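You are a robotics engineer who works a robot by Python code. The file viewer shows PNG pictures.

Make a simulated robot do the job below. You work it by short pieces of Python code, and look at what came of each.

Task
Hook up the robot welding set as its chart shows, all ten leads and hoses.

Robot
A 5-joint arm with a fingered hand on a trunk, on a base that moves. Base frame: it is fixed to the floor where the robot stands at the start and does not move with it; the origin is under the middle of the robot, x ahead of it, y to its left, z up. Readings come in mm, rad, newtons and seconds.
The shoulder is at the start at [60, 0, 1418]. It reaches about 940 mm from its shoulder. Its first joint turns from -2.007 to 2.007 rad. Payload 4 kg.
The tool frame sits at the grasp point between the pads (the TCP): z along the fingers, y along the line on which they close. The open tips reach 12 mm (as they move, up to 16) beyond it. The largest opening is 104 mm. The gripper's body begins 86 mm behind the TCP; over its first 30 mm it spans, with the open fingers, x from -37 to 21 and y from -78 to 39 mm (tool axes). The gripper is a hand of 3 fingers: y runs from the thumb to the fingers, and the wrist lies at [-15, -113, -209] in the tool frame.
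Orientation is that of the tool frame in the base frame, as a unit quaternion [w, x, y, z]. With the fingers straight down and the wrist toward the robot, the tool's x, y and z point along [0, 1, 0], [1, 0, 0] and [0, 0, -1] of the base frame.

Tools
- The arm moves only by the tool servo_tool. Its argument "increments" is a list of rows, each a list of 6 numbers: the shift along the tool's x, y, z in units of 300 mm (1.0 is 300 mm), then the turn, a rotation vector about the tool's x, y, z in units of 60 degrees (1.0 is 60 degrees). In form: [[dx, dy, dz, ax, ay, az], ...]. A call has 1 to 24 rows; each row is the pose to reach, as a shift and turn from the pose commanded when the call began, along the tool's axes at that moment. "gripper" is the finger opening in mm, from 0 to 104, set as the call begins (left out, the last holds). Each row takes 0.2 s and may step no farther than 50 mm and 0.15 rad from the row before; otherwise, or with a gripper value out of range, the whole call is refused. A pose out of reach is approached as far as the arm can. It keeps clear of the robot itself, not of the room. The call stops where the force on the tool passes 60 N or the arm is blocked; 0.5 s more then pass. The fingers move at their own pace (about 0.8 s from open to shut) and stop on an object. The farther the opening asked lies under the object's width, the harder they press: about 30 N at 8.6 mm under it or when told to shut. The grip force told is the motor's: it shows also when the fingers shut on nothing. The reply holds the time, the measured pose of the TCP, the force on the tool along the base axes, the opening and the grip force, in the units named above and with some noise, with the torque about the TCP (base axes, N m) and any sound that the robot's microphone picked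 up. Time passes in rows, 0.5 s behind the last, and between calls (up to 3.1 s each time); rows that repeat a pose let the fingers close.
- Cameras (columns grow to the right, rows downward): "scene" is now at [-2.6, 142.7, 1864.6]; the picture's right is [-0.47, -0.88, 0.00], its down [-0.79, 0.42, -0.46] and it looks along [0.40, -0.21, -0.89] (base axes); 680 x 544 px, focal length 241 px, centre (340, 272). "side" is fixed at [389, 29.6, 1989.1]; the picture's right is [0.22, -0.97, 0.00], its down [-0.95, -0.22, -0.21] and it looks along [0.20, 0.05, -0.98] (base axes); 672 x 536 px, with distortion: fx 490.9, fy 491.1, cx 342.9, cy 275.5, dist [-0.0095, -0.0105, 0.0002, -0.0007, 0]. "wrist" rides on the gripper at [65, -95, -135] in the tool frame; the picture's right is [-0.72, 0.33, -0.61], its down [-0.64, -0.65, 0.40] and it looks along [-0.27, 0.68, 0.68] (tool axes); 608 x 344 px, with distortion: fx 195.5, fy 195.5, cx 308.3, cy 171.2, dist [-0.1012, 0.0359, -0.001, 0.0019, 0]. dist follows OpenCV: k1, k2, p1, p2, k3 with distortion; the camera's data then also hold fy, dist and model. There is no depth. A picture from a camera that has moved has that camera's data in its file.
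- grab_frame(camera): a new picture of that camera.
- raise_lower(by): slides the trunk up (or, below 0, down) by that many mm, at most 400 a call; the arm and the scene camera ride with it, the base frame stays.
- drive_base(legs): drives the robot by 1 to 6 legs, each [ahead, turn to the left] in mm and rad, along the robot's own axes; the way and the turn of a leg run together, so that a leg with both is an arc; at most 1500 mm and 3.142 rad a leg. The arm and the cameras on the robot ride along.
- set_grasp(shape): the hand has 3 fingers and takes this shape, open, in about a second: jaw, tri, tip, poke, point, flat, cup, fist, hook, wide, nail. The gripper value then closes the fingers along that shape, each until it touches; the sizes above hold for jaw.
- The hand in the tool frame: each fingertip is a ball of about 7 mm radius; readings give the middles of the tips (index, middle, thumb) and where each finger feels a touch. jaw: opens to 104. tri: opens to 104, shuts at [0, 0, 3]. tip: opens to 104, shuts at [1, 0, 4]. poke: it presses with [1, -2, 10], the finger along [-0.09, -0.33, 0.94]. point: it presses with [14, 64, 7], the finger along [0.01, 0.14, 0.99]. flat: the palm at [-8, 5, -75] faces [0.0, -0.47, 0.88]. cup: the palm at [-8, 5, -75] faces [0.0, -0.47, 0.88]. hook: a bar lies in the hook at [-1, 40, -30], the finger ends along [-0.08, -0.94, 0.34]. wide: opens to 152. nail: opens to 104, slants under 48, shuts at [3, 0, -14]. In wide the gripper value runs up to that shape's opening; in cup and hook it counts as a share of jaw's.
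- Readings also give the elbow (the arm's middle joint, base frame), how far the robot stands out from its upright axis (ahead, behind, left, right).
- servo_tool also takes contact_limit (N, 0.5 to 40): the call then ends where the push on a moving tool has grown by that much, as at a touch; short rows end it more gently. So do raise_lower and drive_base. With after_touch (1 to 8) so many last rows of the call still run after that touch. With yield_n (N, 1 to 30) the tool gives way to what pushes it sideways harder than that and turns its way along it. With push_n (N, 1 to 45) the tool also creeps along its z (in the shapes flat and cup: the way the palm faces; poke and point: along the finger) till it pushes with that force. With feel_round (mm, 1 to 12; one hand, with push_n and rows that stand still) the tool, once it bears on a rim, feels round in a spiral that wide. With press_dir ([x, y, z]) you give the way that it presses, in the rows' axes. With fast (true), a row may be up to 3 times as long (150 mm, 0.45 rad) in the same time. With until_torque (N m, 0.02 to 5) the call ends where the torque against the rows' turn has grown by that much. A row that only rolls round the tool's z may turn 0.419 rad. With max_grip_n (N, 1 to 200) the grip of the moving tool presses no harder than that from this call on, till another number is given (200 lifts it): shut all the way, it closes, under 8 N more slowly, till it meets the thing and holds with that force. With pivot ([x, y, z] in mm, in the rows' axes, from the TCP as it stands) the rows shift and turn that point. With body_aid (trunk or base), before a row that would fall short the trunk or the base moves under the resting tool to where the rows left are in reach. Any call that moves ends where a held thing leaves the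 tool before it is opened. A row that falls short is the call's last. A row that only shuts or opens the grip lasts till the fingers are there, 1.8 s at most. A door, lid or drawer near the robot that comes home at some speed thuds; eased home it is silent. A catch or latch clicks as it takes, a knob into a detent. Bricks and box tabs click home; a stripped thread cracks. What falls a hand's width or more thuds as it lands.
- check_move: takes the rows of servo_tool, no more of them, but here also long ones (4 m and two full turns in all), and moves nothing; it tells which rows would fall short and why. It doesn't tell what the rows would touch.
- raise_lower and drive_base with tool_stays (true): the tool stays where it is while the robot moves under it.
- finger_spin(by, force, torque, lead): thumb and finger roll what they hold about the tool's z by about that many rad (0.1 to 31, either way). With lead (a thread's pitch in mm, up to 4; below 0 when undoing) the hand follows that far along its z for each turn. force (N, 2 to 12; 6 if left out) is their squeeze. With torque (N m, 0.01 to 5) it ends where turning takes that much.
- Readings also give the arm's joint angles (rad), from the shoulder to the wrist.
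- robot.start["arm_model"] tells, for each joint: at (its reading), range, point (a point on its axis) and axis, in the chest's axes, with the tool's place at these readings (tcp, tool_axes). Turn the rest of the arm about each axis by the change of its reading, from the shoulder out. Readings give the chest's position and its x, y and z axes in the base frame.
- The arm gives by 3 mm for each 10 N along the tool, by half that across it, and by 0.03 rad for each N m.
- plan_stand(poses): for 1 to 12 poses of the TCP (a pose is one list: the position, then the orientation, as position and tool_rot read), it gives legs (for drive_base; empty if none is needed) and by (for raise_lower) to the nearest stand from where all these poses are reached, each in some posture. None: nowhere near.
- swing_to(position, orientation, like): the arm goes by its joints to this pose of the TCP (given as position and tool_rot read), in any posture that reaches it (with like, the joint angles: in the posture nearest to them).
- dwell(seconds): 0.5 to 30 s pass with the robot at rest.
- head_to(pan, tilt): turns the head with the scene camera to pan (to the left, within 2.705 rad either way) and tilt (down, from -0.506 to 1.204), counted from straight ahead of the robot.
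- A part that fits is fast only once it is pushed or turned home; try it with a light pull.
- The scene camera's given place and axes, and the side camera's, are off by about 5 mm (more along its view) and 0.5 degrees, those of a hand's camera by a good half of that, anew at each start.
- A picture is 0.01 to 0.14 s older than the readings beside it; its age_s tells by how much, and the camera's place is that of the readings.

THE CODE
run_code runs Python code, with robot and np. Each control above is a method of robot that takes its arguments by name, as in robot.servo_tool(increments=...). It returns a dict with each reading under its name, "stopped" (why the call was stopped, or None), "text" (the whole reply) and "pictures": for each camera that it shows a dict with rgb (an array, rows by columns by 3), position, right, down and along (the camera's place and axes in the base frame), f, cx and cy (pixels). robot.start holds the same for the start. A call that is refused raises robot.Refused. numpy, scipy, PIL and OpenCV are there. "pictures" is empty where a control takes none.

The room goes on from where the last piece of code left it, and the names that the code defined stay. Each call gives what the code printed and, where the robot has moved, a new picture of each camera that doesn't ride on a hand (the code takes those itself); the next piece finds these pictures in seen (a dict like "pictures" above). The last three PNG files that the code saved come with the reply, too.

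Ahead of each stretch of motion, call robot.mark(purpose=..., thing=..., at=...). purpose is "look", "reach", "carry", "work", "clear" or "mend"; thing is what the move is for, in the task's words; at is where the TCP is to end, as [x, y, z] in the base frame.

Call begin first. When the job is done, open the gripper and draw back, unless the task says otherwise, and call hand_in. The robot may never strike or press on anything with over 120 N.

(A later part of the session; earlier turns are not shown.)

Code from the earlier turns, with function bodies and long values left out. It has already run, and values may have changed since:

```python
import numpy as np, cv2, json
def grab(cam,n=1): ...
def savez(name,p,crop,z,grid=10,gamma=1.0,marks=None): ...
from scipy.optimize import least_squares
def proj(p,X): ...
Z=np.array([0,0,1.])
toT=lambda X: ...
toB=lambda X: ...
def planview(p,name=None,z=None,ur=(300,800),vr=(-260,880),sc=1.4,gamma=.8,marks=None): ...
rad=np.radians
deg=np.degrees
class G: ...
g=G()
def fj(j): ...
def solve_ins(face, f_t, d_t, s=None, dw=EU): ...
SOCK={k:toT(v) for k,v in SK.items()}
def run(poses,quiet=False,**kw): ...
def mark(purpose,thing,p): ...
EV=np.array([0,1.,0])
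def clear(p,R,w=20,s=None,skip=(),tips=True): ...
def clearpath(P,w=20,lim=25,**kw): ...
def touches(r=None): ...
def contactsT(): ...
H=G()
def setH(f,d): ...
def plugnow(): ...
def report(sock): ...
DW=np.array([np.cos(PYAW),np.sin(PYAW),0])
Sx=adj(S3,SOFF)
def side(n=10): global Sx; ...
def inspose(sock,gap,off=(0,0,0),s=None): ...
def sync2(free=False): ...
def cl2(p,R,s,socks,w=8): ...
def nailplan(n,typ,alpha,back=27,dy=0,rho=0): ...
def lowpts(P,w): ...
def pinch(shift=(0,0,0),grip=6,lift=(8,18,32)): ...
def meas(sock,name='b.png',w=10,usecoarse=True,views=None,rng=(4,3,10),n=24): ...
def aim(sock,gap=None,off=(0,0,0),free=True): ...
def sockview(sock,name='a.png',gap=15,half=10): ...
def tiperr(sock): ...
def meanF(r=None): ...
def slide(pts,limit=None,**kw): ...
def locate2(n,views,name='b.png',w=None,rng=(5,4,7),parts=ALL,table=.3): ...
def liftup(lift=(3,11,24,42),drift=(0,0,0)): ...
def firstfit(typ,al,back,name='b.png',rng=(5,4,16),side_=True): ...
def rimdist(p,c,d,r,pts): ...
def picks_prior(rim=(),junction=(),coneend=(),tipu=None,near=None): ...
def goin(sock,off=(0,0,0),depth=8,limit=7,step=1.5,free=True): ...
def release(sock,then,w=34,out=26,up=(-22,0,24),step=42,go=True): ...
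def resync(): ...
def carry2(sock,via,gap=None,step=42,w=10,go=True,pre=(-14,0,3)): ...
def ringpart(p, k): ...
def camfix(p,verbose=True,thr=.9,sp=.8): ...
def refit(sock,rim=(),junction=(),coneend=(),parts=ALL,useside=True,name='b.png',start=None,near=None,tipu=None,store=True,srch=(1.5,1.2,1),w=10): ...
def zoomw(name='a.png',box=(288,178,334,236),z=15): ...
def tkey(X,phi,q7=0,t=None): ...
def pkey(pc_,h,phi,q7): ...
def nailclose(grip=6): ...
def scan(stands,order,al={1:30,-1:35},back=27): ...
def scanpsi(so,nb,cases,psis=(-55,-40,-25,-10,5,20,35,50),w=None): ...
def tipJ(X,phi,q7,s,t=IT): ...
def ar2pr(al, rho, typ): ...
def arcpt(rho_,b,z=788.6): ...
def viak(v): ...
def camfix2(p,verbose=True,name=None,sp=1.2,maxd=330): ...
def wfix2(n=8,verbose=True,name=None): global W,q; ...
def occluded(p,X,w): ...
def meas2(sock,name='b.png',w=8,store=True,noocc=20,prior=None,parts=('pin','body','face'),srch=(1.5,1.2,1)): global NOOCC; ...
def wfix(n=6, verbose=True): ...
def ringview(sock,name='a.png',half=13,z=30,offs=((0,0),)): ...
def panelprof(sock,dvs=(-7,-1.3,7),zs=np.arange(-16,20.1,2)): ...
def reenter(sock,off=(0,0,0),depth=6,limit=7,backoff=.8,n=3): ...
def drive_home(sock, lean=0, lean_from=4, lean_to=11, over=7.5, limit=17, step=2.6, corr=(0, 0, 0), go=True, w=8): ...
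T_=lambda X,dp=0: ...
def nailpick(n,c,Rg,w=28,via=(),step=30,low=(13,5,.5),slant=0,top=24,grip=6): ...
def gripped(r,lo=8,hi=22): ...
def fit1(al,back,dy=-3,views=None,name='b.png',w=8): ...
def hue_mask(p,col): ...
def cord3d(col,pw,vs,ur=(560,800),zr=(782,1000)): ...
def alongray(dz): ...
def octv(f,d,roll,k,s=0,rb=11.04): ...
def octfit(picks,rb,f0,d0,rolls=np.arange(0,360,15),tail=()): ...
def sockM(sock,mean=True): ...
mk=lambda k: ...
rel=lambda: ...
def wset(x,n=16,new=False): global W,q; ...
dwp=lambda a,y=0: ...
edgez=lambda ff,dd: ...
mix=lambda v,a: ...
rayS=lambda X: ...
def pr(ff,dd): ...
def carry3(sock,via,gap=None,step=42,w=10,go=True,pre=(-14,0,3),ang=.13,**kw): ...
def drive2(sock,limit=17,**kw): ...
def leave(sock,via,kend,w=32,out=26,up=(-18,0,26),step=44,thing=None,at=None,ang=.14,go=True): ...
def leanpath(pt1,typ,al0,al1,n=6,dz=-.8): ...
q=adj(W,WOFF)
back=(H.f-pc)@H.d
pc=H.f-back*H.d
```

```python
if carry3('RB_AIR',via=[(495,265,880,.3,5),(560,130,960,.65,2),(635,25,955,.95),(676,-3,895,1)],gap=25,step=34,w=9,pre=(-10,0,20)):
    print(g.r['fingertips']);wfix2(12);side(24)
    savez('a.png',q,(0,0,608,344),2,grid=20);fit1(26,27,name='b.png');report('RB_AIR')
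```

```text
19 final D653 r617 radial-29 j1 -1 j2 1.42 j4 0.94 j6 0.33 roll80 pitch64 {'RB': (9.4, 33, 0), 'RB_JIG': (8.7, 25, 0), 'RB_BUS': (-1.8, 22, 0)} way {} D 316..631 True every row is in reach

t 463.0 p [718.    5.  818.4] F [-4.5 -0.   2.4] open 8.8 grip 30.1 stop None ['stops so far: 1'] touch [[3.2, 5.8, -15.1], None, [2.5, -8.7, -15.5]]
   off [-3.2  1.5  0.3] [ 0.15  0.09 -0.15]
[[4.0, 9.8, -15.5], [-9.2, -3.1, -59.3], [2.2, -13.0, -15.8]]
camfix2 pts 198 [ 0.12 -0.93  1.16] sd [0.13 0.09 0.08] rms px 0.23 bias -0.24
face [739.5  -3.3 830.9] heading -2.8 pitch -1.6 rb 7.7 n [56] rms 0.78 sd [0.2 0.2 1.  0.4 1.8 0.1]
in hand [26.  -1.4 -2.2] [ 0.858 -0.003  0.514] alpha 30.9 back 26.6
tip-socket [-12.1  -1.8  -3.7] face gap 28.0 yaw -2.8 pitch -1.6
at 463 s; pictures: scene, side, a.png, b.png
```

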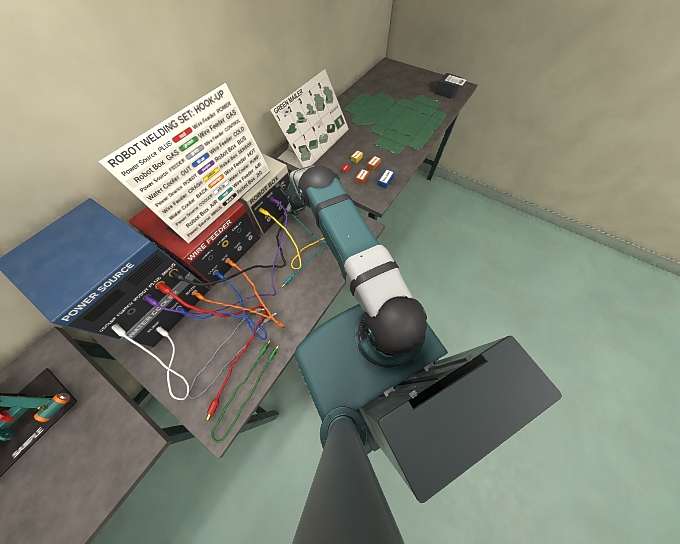

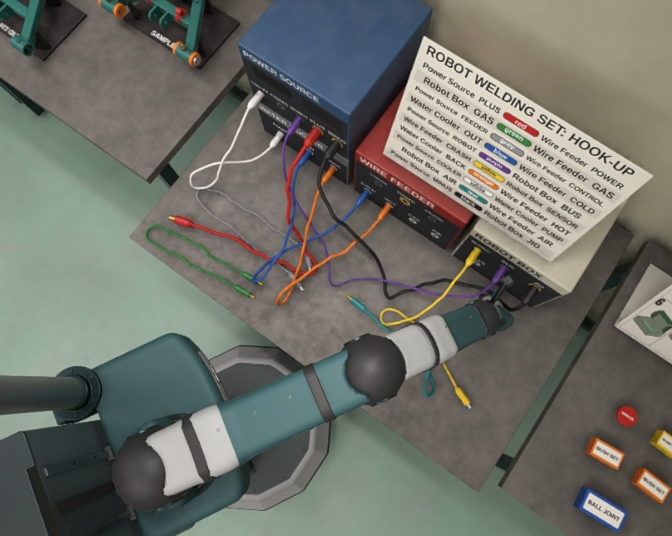

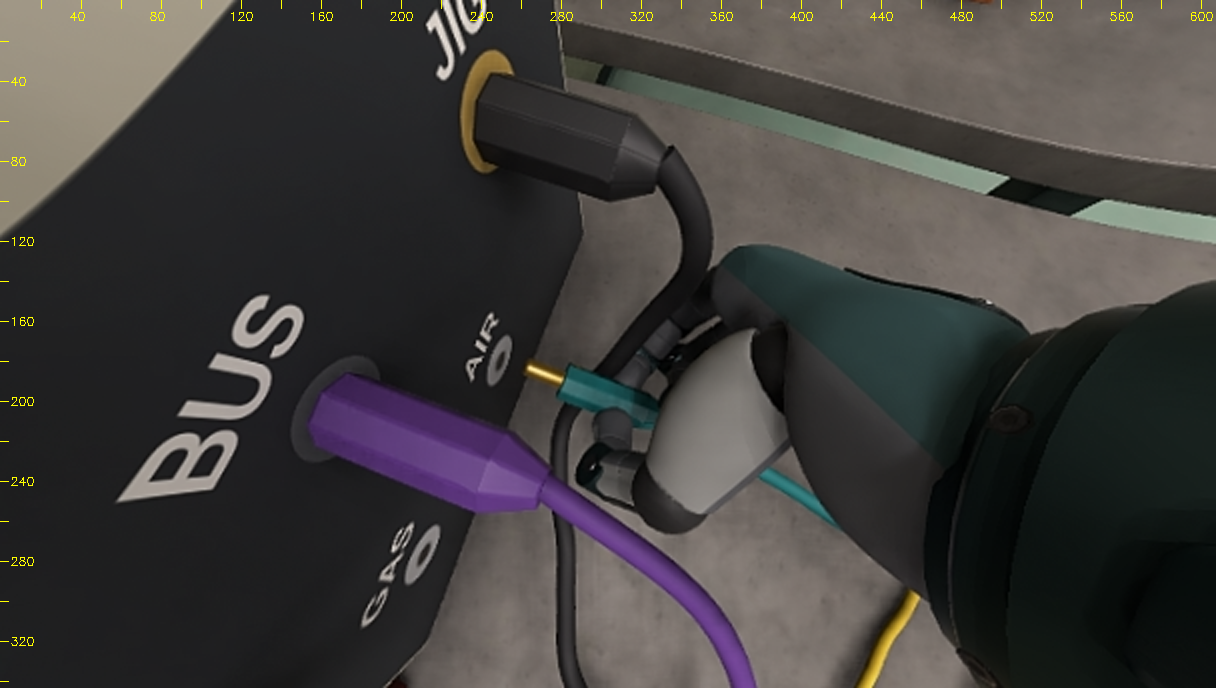

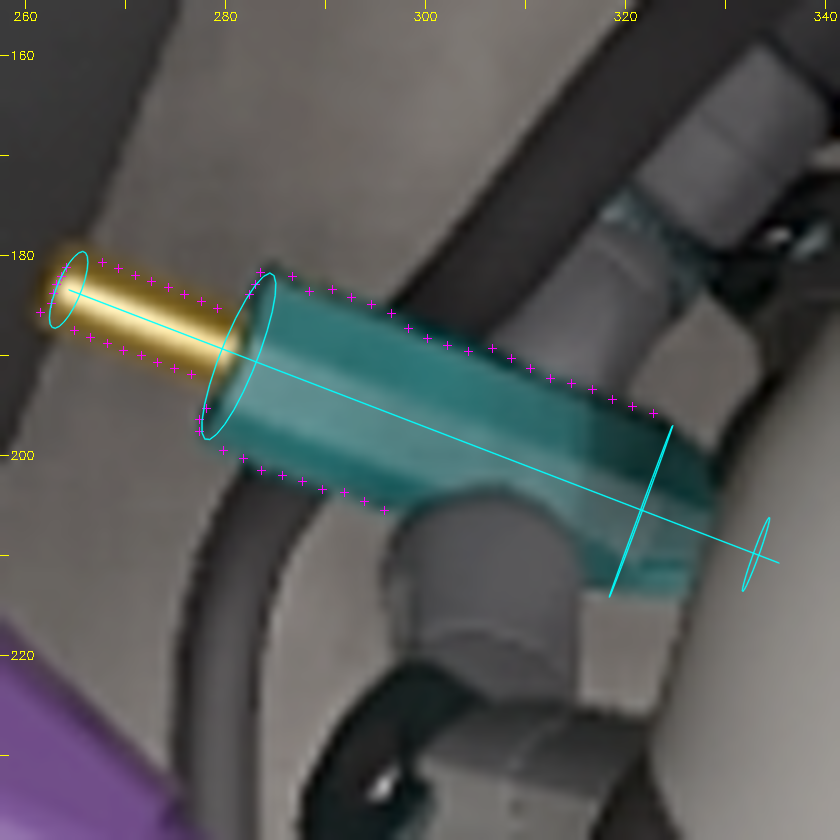

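```python
wfix2(40);side(24)
savez('a.png',q,(254,170,334,220),16,grid=5,gamma=.75)
sockview('RB_AIR','c.png',gap=28,half=22)
sc_=grab('scene',24);c_=proj(sc_,toB(SOCK['RB_AIR'])).ravel();savez('b.png',sc_,(c_[0]-20,c_[1]-25,c_[0]+30,c_[1]+20),16,grid=5,gamma=.7)
```

```text
camfix2 pts 198 [ 0.12 -0.92  1.16] sd [0.13 0.09 0.08] rms px 0.23 bias -0.24
at 463 s; pictures: a.png, c.png, b.png
```

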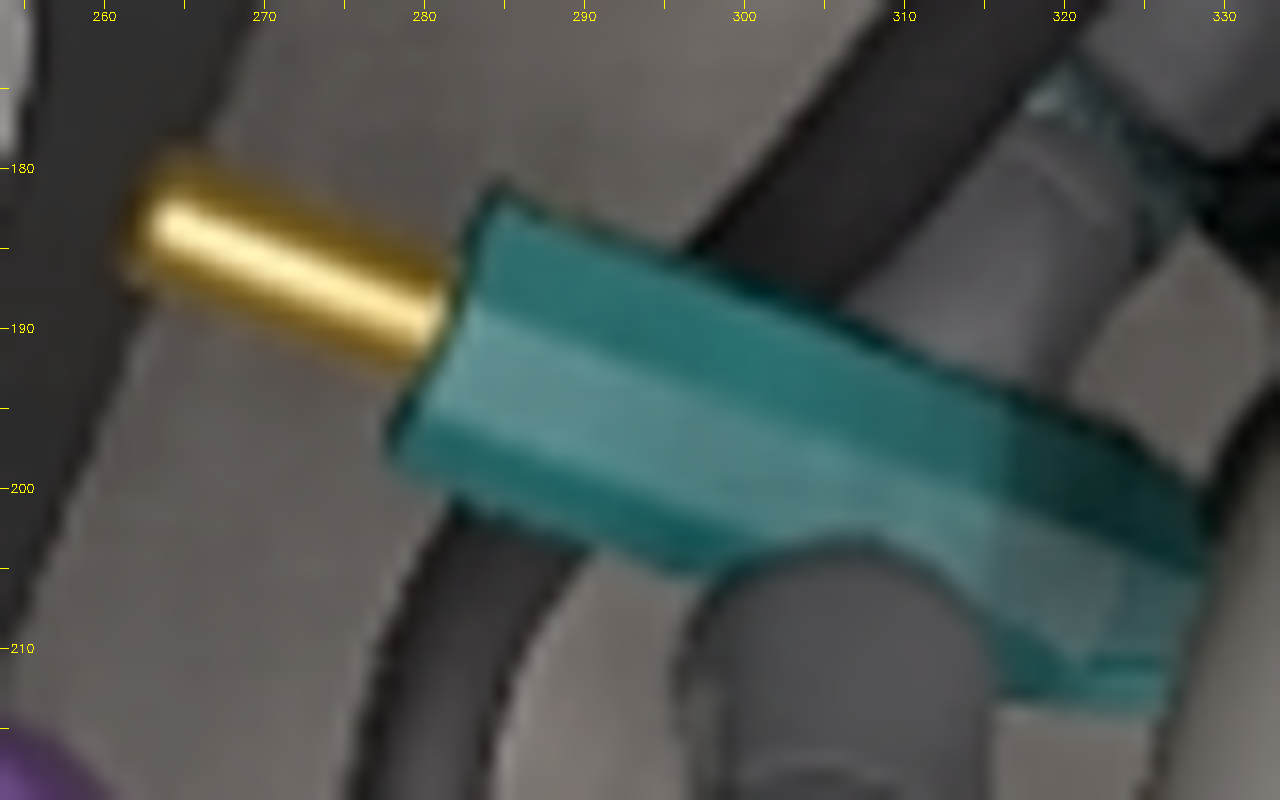

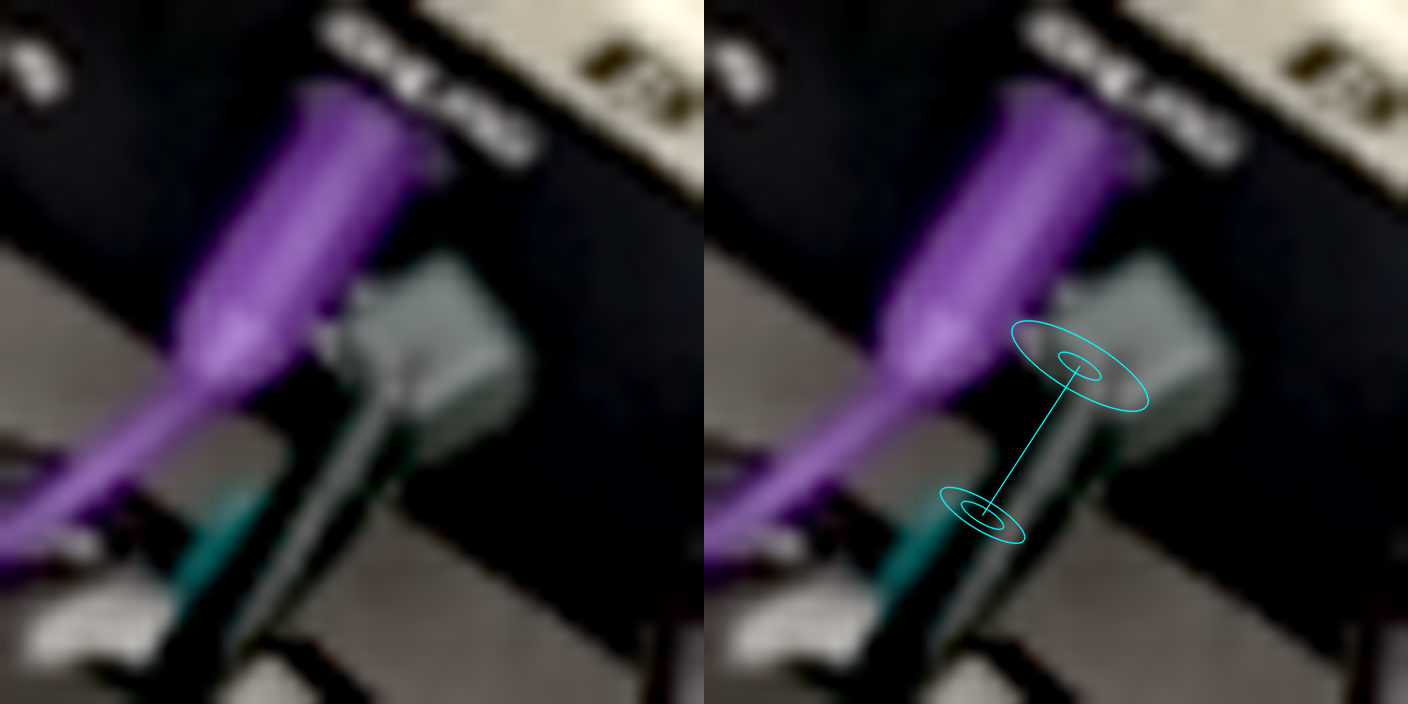

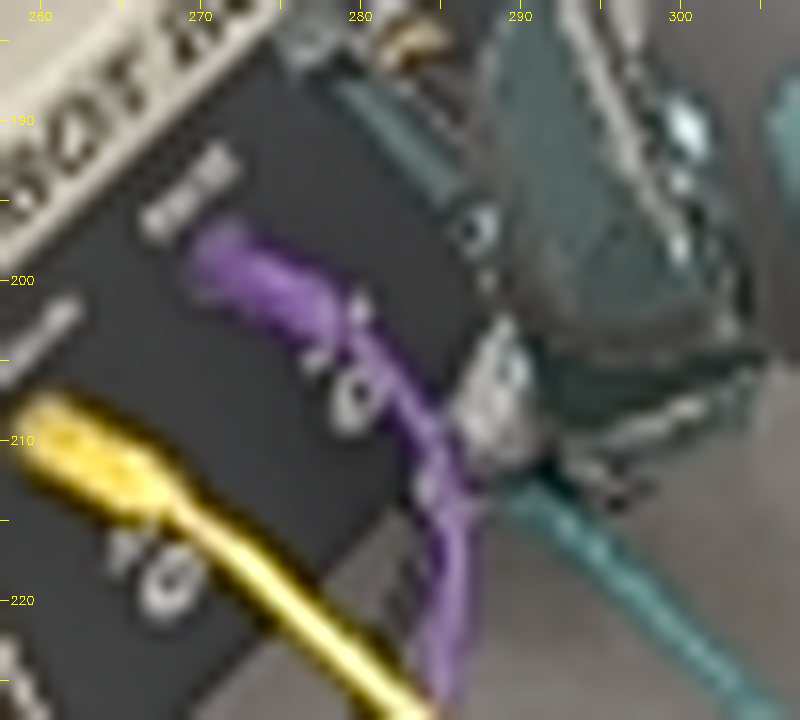

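```python
def octfit2(picks,rb,f0,d0,tip=(),rolls=(60,90,120),pin=16,pr=3.5,cw=.7,extra=None):
    best=None;e1=np.cross(d0,Z);e1/=np.linalg.norm(e1);e2=np.cross(e1,d0);cs=contactsT()
    def un(x):
        dd=d0+x[3]*e1+x[4]*e2;return f0+x[:3],dd/np.linalg.norm(dd)
    def rs(x):
        ff,dd=un(x);r=[]
        for k,s,uv in picks:
            if s is None:
                a,b=proj(q,toB(np.array([octv(ff,dd,x[5],k,0,rb),octv(ff,dd,x[5],k,30,rb)])));t=(b-a)/np.linalg.norm(b-a);e=np.array(uv)-a;r.append((t[0]*e[1]-t[1]*e[0])/.3)
            else:r+=list((proj(q,toB(octv(ff,dd,x[5],k,s,rb))).ravel()-uv)/(.3 if s==0 else .5))
        if len(tip):r+=list((proj(q,toB(ff+pin*dd)).ravel()-tip)/.4)
        m=np.mean(cs,0);e=(m-ff)-((m-ff)@dd)*dd;r+=list(e/cw)
        if extra is not None:r+=list(extra(ff,dd))
        return np.array(r)
    for r0 in rolls:
        o=least_squares(rs,np.r_[np.zeros(5),rad(r0)],x_scale=[1,1,1,.03,.03,.1])
        if best is None or o.cost<best.cost:best=o
    ff,dd=un(best.x);sd=np.sqrt(np.diag(np.linalg.inv(best.jac.T@best.jac)))*[1,1,1,57,57,57]
    print('cost %.1f roll %.0f'%(best.cost,deg(best.x[5])),'sd',sd.round(1),'res',best.fun.round(1))
    print('  in hand',(g.R.T@(ff-g.p)).round(1),(g.R.T@dd).round(3),'alpha %.1f'%deg(np.arcsin((g.R.T@dd)[2])));return ff,dd
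for kA in (-1,-2):
    picks=[(kA,0,(284.6,180.9)),(0,0,(282.1,188.4)),(1,0,(279.3,194.5)),(2,0,(277.6,197.9)),(kA,36,(324.1,196.7)),(0,36,(324,203.6)),(1,36,(321.9,210.4)),(2,36,(320.7,213.8)),(0,None,(303.5,195.6)),(1,None,(297,201.3)),(2,None,(296,204.9))]
    f3,d3=octfit2(picks,7.55,*plugnow(),tip=(262.6,182.6))
    print('  tip',(f3+16*d3-SOCK['RB_AIR']).round(1),'yaw %.1f pitch %.1f'%(deg(np.arctan2(d3[1],d3[0])),deg(np.arcsin(d3[2]))))
```

```text
cost 26.5 roll 85 sd [0.1 0.2 0.9 0.4 1.7 1.7] res [-1.6  3.7 -0.  -2.5  0.4 -0.   0.8  0.6  2.7  2.   0.9 -0.1 -0.3 -0.5 -3.3 -1.2 -0.3  0.9  0.4 -0.2 -0.6  0.1  1.6 -0.6]
  in hand [28.  -4.6 -7.1] [ 0.93  -0.148  0.337] alpha 19.7
  tip [-13.   -0.9   6.3] yaw -0.6 pitch 12.0
cost 11.3 roll 86 sd [0.1 0.2 0.8 0.3 1.4 1.3] res [-0.4  0.9 -0.3 -1.9  0.2  0.5  1.1  1.1  0.8 -0.7  1.   0.4 -0.3 -0.  -3.  -0.7 -1.   0.3 -0.   0.3 -0.2  0.2  1.4 -0.8]
  in hand [27.7 -4.4 -6.8] [ 0.926 -0.135  0.354] alpha 20.7
  tip [-13.   -0.9   5.5] yaw -0.8 pitch 10.8
at 463 s; pictures: none, as the robot has not moved
```

```python
f0_,d0_=plugnow();ff=f3*.83+f0_*.17;dd=d3*.83+d0_*.17;dd/=np.linalg.norm(dd);tipd=(f3+16*d3-ff-16*dd)[0];ff[0]+=tipd*.8;setH(ff,dd);H.tilt=4;report('RB_AIR')
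print([(gp,clearpath([inspose('RB_AIR',gp)],9,15)) for gp in (16,9)])
r=goin('RB_AIR',depth=6,limit=5);sockM('RB_AIR');ringview('RB_AIR','a.png',half=20,z=18)
```

```text
tip-socket [-13.  -1.   4.] face gap 28.8 yaw -1.2 pitch 8.7
[(16, {'RB': (10.5, 33, 0), 'RB_JIG': (13.5, 25, 0), 'RB_BUS': (2.4, 22, 0)}), (9, {'RB': (3.6, 33, 0), 'RB_JIG': (8.2, 25, 0), 'RB_BUS': (-0.9, 22, 0)})]
t 464.9 p [726.7   4.6 816.9] F [-8.5  1.7  2.4] open 8.7 grip 30.2 stop stopped in row 7: the force on the tool changed by as much as was asked; the commanded pose now lies on the row's line, as far along as the tool got ['stops so far: 1'] touch [[3.5, 6.1, -15.1], None, [1.9, -8.3, -15.7]]
tip-socket [-2.1 -1.1  0.2] face gap 18.0 yaw -0.7 pitch 4.6
defl [-0.1 -0.5 -0.7] []
F [-8.5  1.7  2.4] M at socket [-0.088 -0.077 -0.285] [[4.0, 9.8, -15.5], [-9.2, -3.1, -59.3], [2.2, -13.0, -15.8]]
at 465 s; pictures: scene, side, a.png
```

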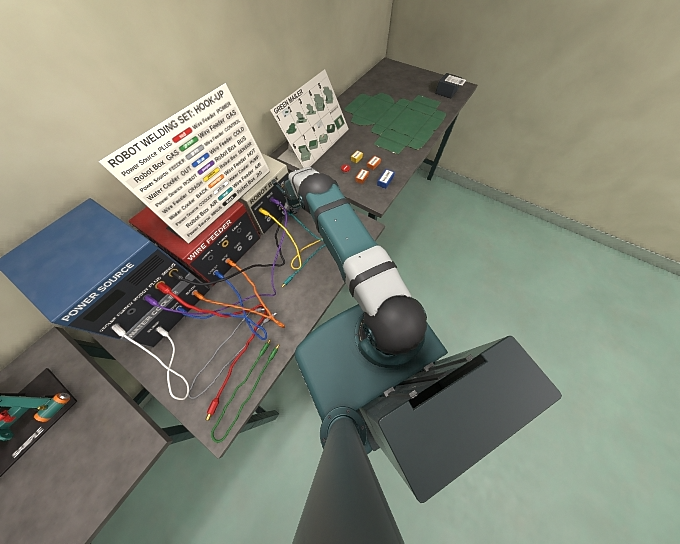

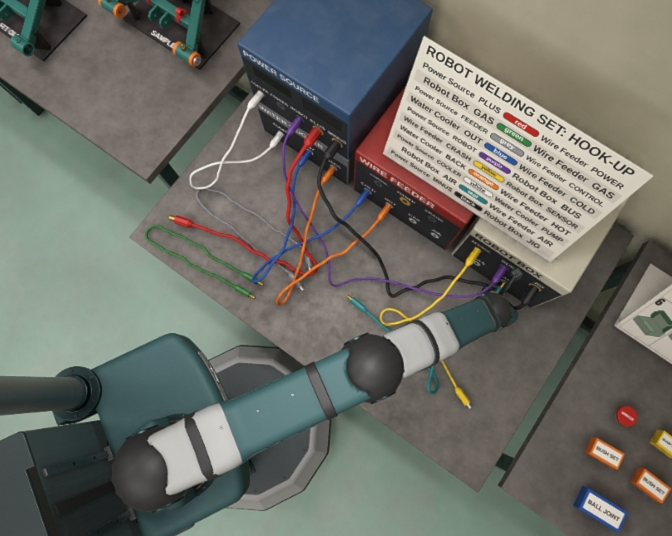

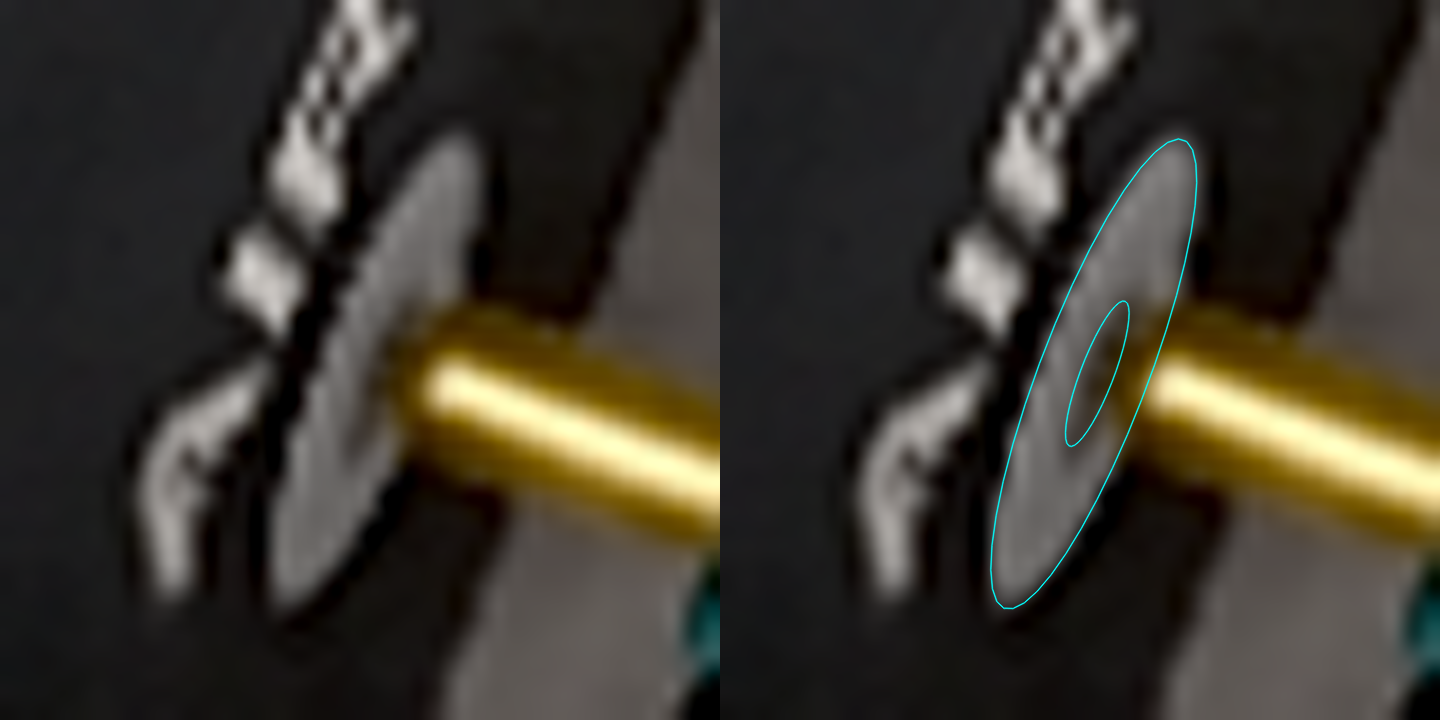

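```python
savez('a.png',q,(140,0,460,344),3.3,grid=20,gamma=.7)
side(16);planview(Sx,'b.png',ur=(320,800),vr=(-220,420),sc=1.8)
```

```text
at 465 s; pictures: a.png, b.png
```

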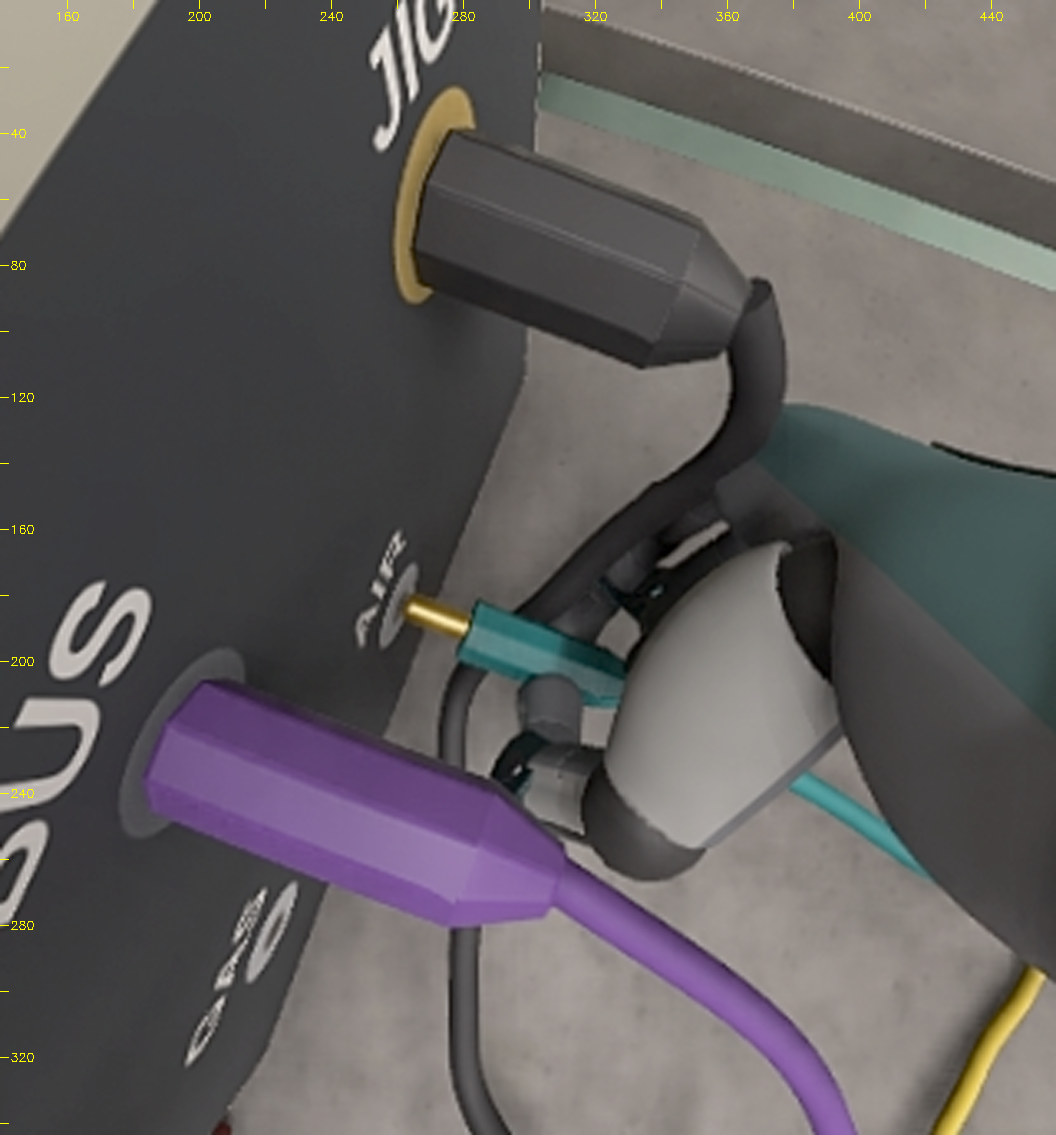

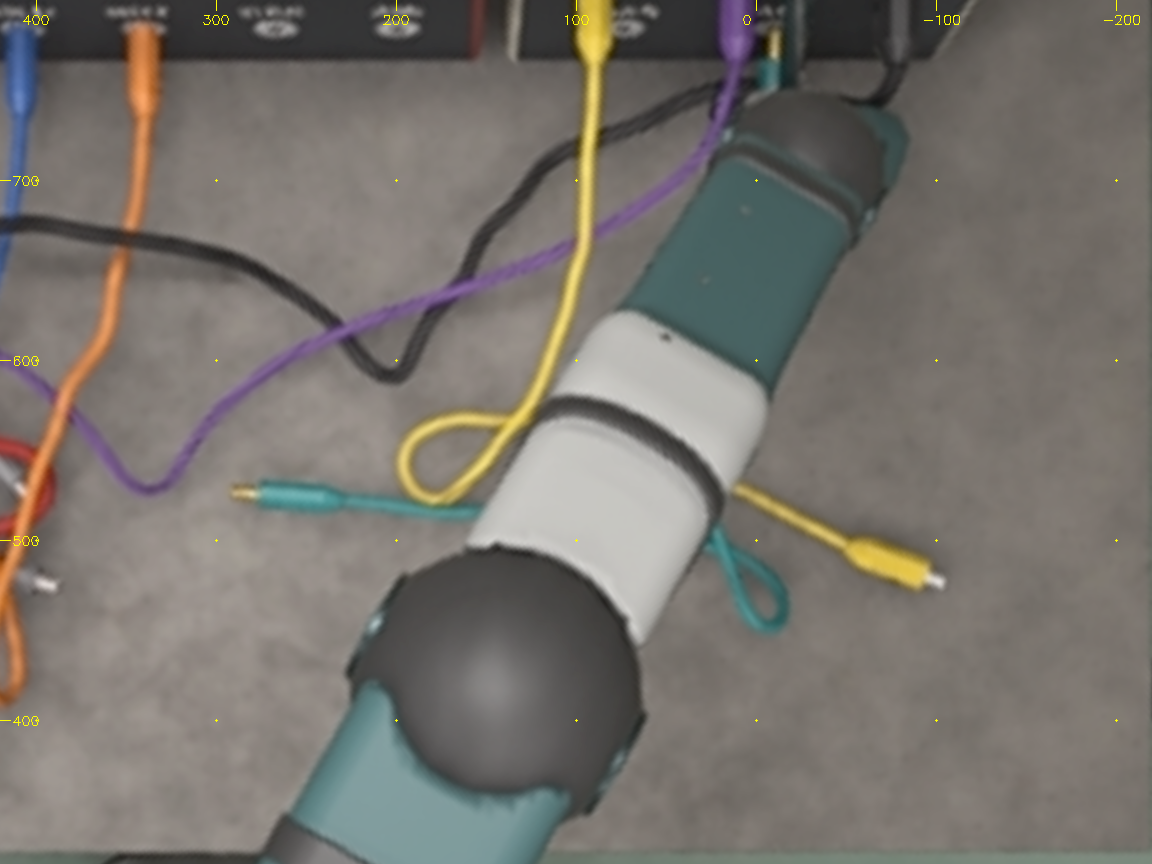

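```python
for l in g.log[-3:]:
    F=toT(l['ft_force']);T_=toT(l['wrist_torque']);print(l['t'],toT(l['position']).round(1),F.round(1),T_.round(3))
wfix2(40);side(32)
savez('a.png',q,(254,170,334,220),16,grid=5,gamma=.75);sockview('RB_AIR','c.png',gap=18,half=14)
```

```text
458.8 [470.8 333.4 815.2] [-0.3  0.6 -0.2] [ 0.    0.   -0.01]
463.0 [717.4   1.7 818.3] [-4.5 -0.   2.4] [-0.065 -0.026 -0.08 ]
464.9 [728.4   2.4 816. ] [-8.5  1.7  2.4] [-0.133 -0.335 -0.26 ]
camfix2 pts 188 [-0.81 -0.83  0.4 ] sd [0.1  0.1  0.09] rms px 0.25 bias -0.19
at 465 s; pictures: a.png, c.png
```

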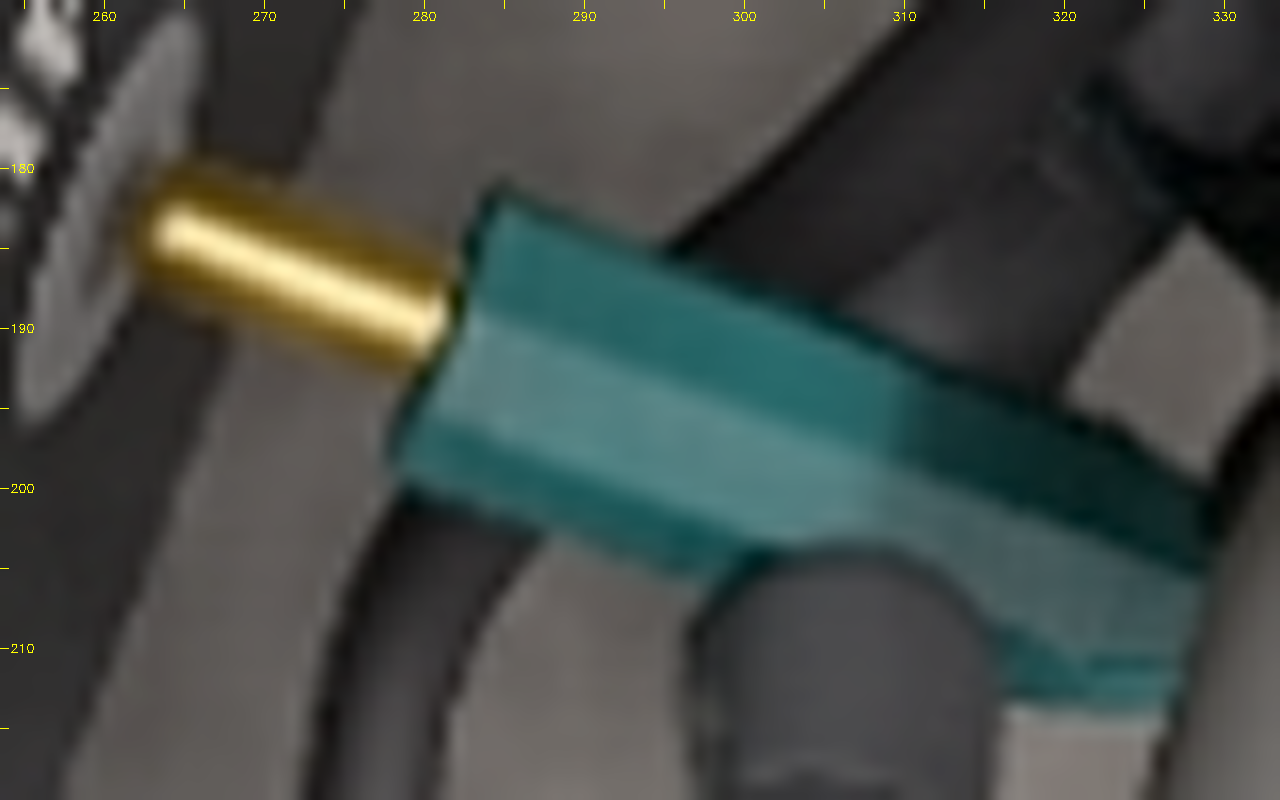

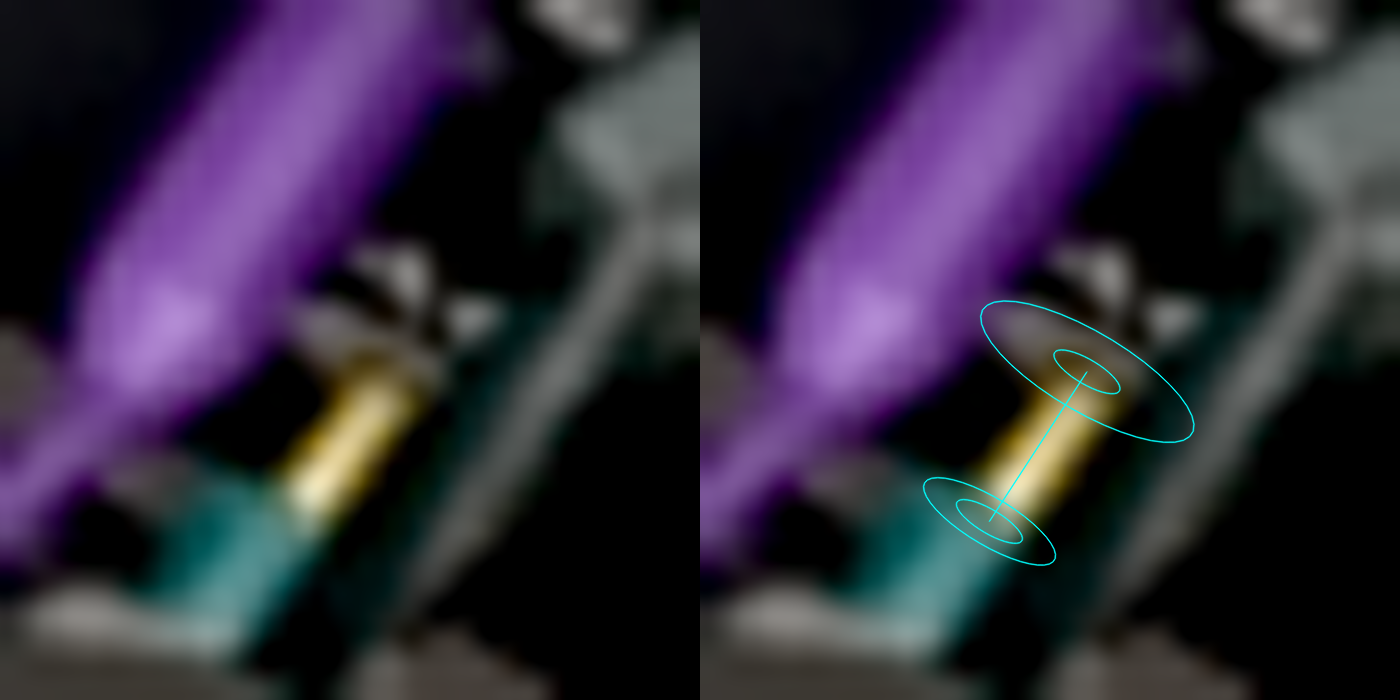

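```python
tip=H.f+16*H.d;pw0=g.cp+g.cR@tip
P=[solve_ins(pw0-DW*x+EV*y,tip,H.d,None,dwp(a)) for x,y,a in ((1,.1,6),(1.5,.3,8.5),(1.5,.4,10))]
mark('work','teal hose',P[-1][0]);r=run(P);sockM('RB_AIR')
wfix2(32);side(32);report('RB_AIR');print((g.p-g.cp).round(1))
savez('a.png',q,(250,166,334,220),15,grid=5,gamma=.75);sockview('RB_AIR','c.png',gap=18,half=14)
```

```text
t 465.9 p [729.9   3.9 813.5] F [-5.6 -0.   2.5] open 8.7 grip 30.5 stop None ['stops so far: 1'] touch [[2.6, 6.2, -15.1], None, [1.2, -8.9, -14.6]]
   off [ 1.5 -0.2  0.4] [ 0.05 -0.07 -0.28]
F [-5.6 -0.   2.5] M at socket [ 0.004  0.145 -0.044] [[4.5, 8.6, -15.1], [-9.2, -3.1, -59.3], [2.2, -13.0, -15.8]]
camfix2 pts 189 [ 0.4  -0.28  0.37] sd [0.11 0.09 0.08] rms px 0.23 bias -0.24
tip-socket [-2.  -0.5  0.7] face gap 17.7 yaw -0.3 pitch 10.1
[ 1.2 -0.7  0.1]
at 466 s; pictures: scene, side, a.png, c.png
```

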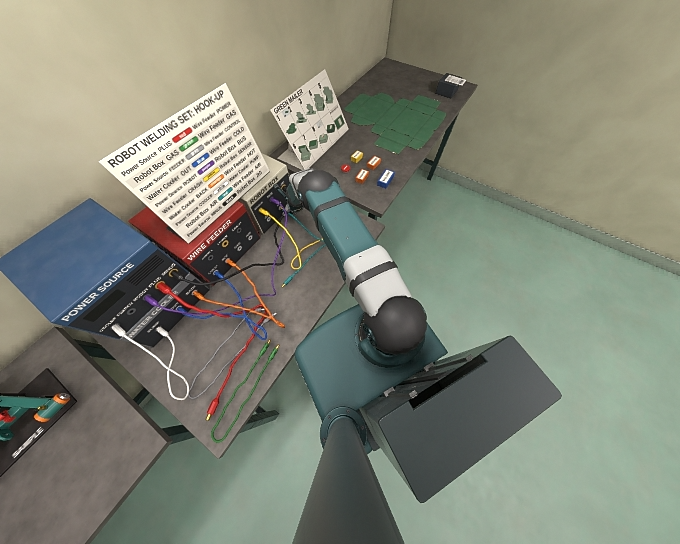

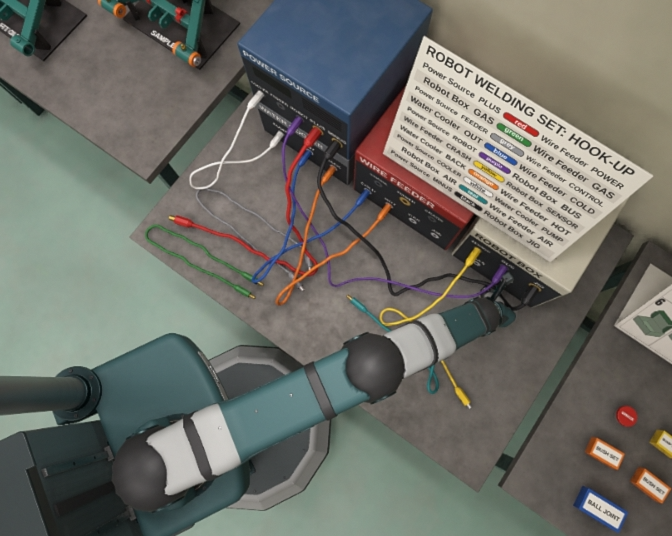

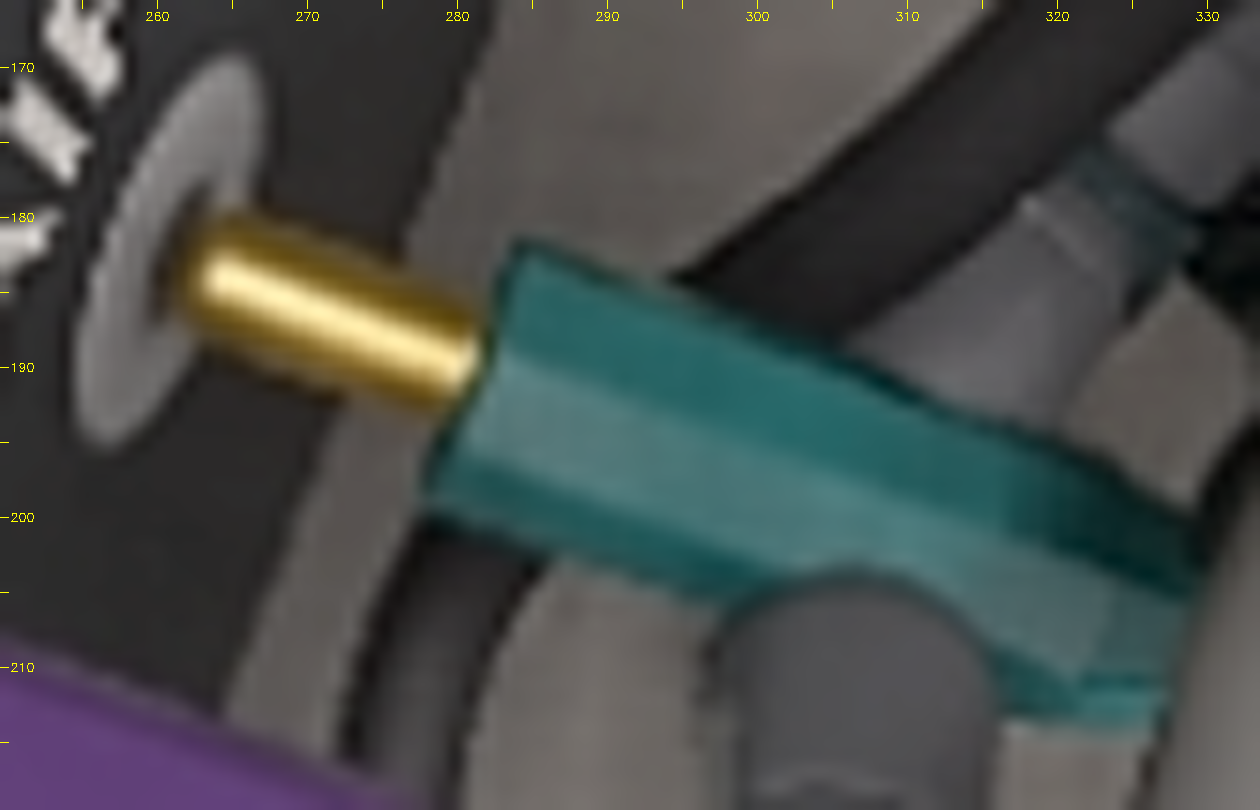

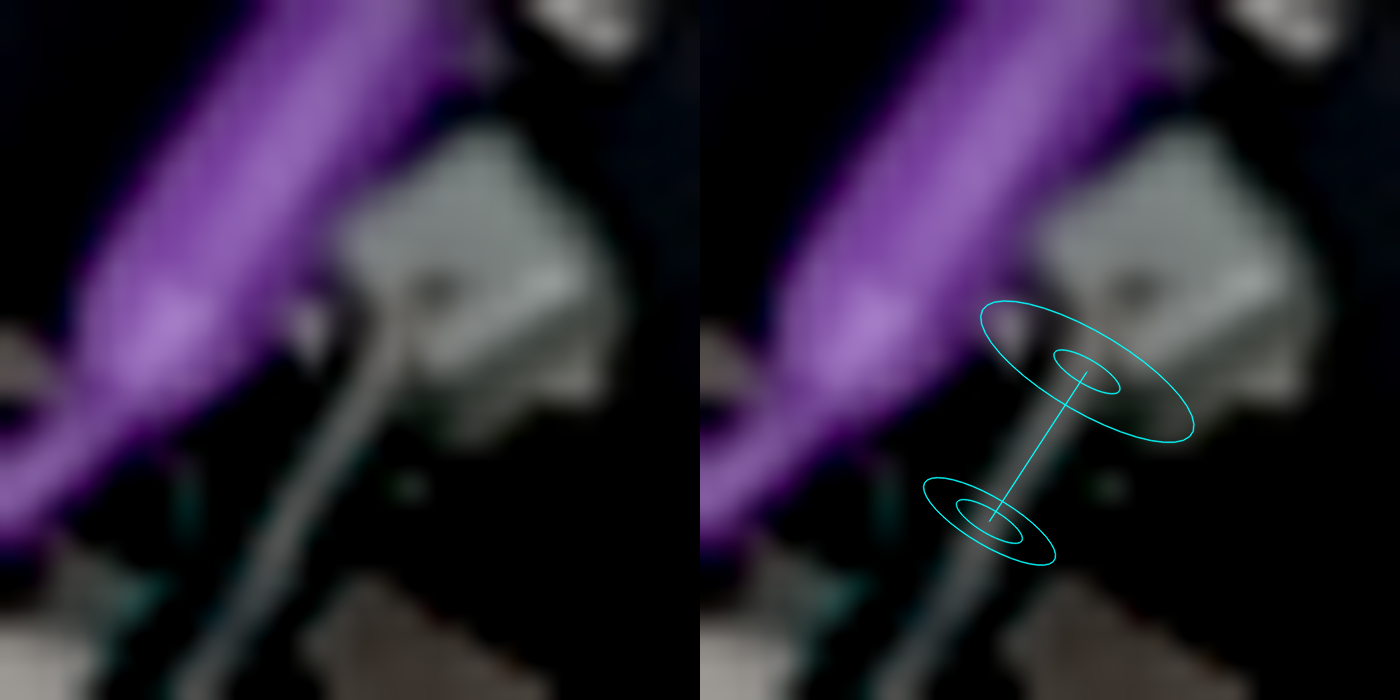

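```python
pw0=g.cp+g.cR@tip;d0=g.cR@H.d
P=[solve_ins(pw0+DW*x+EV*.3+Z*z_,tip,H.d,None,d0) for x,z_ in ((1.3,-.2),(2.6,-.3),(4,-.2),(5.5,0),(7,.3),(8.5,.7))]
mark('work','teal hose',inspose('RB_AIR',0)[0]);r=run(P,contact_limit=5)
if r['stopped']:sync2()
sockM('RB_AIR');wfix2(32);report('RB_AIR');print((g.p-g.cp).round(1))
savez('a.png',q,(250,166,334,220),15,grid=5,gamma=.75)
```

```text
t 467.4 p [732.7   4.6 813. ] F [-6.1  0.1  2.7] open 8.7 grip 30.3 stop stopped in row 5: the force on the tool changed by as much as was asked; the commanded pose now lies on the row's line, as far along as the tool got ['stops so far: 1'] touch [[2.9, 6.0, -14.6], None, [2.4, -7.9, -14.8]]
F [-6.1  0.1  2.7] M at socket [-0.004  0.088 -0.052] [[3.6, 10.2, -15.5], [-9.2, -3.1, -59.3], [1.3, -13.4, -16.6]]
camfix2 pts 187 [ 1.08 -0.36  0.3 ] sd [0.12 0.08 0.08] rms px 0.23 bias -0.23
tip-socket [ 0.1 -0.3  0.3] face gap 15.7 yaw -0.4 pitch 10.2
[ 1.6 -0.5  0.6]
at 467 s; pictures: scene, side, a.png
```

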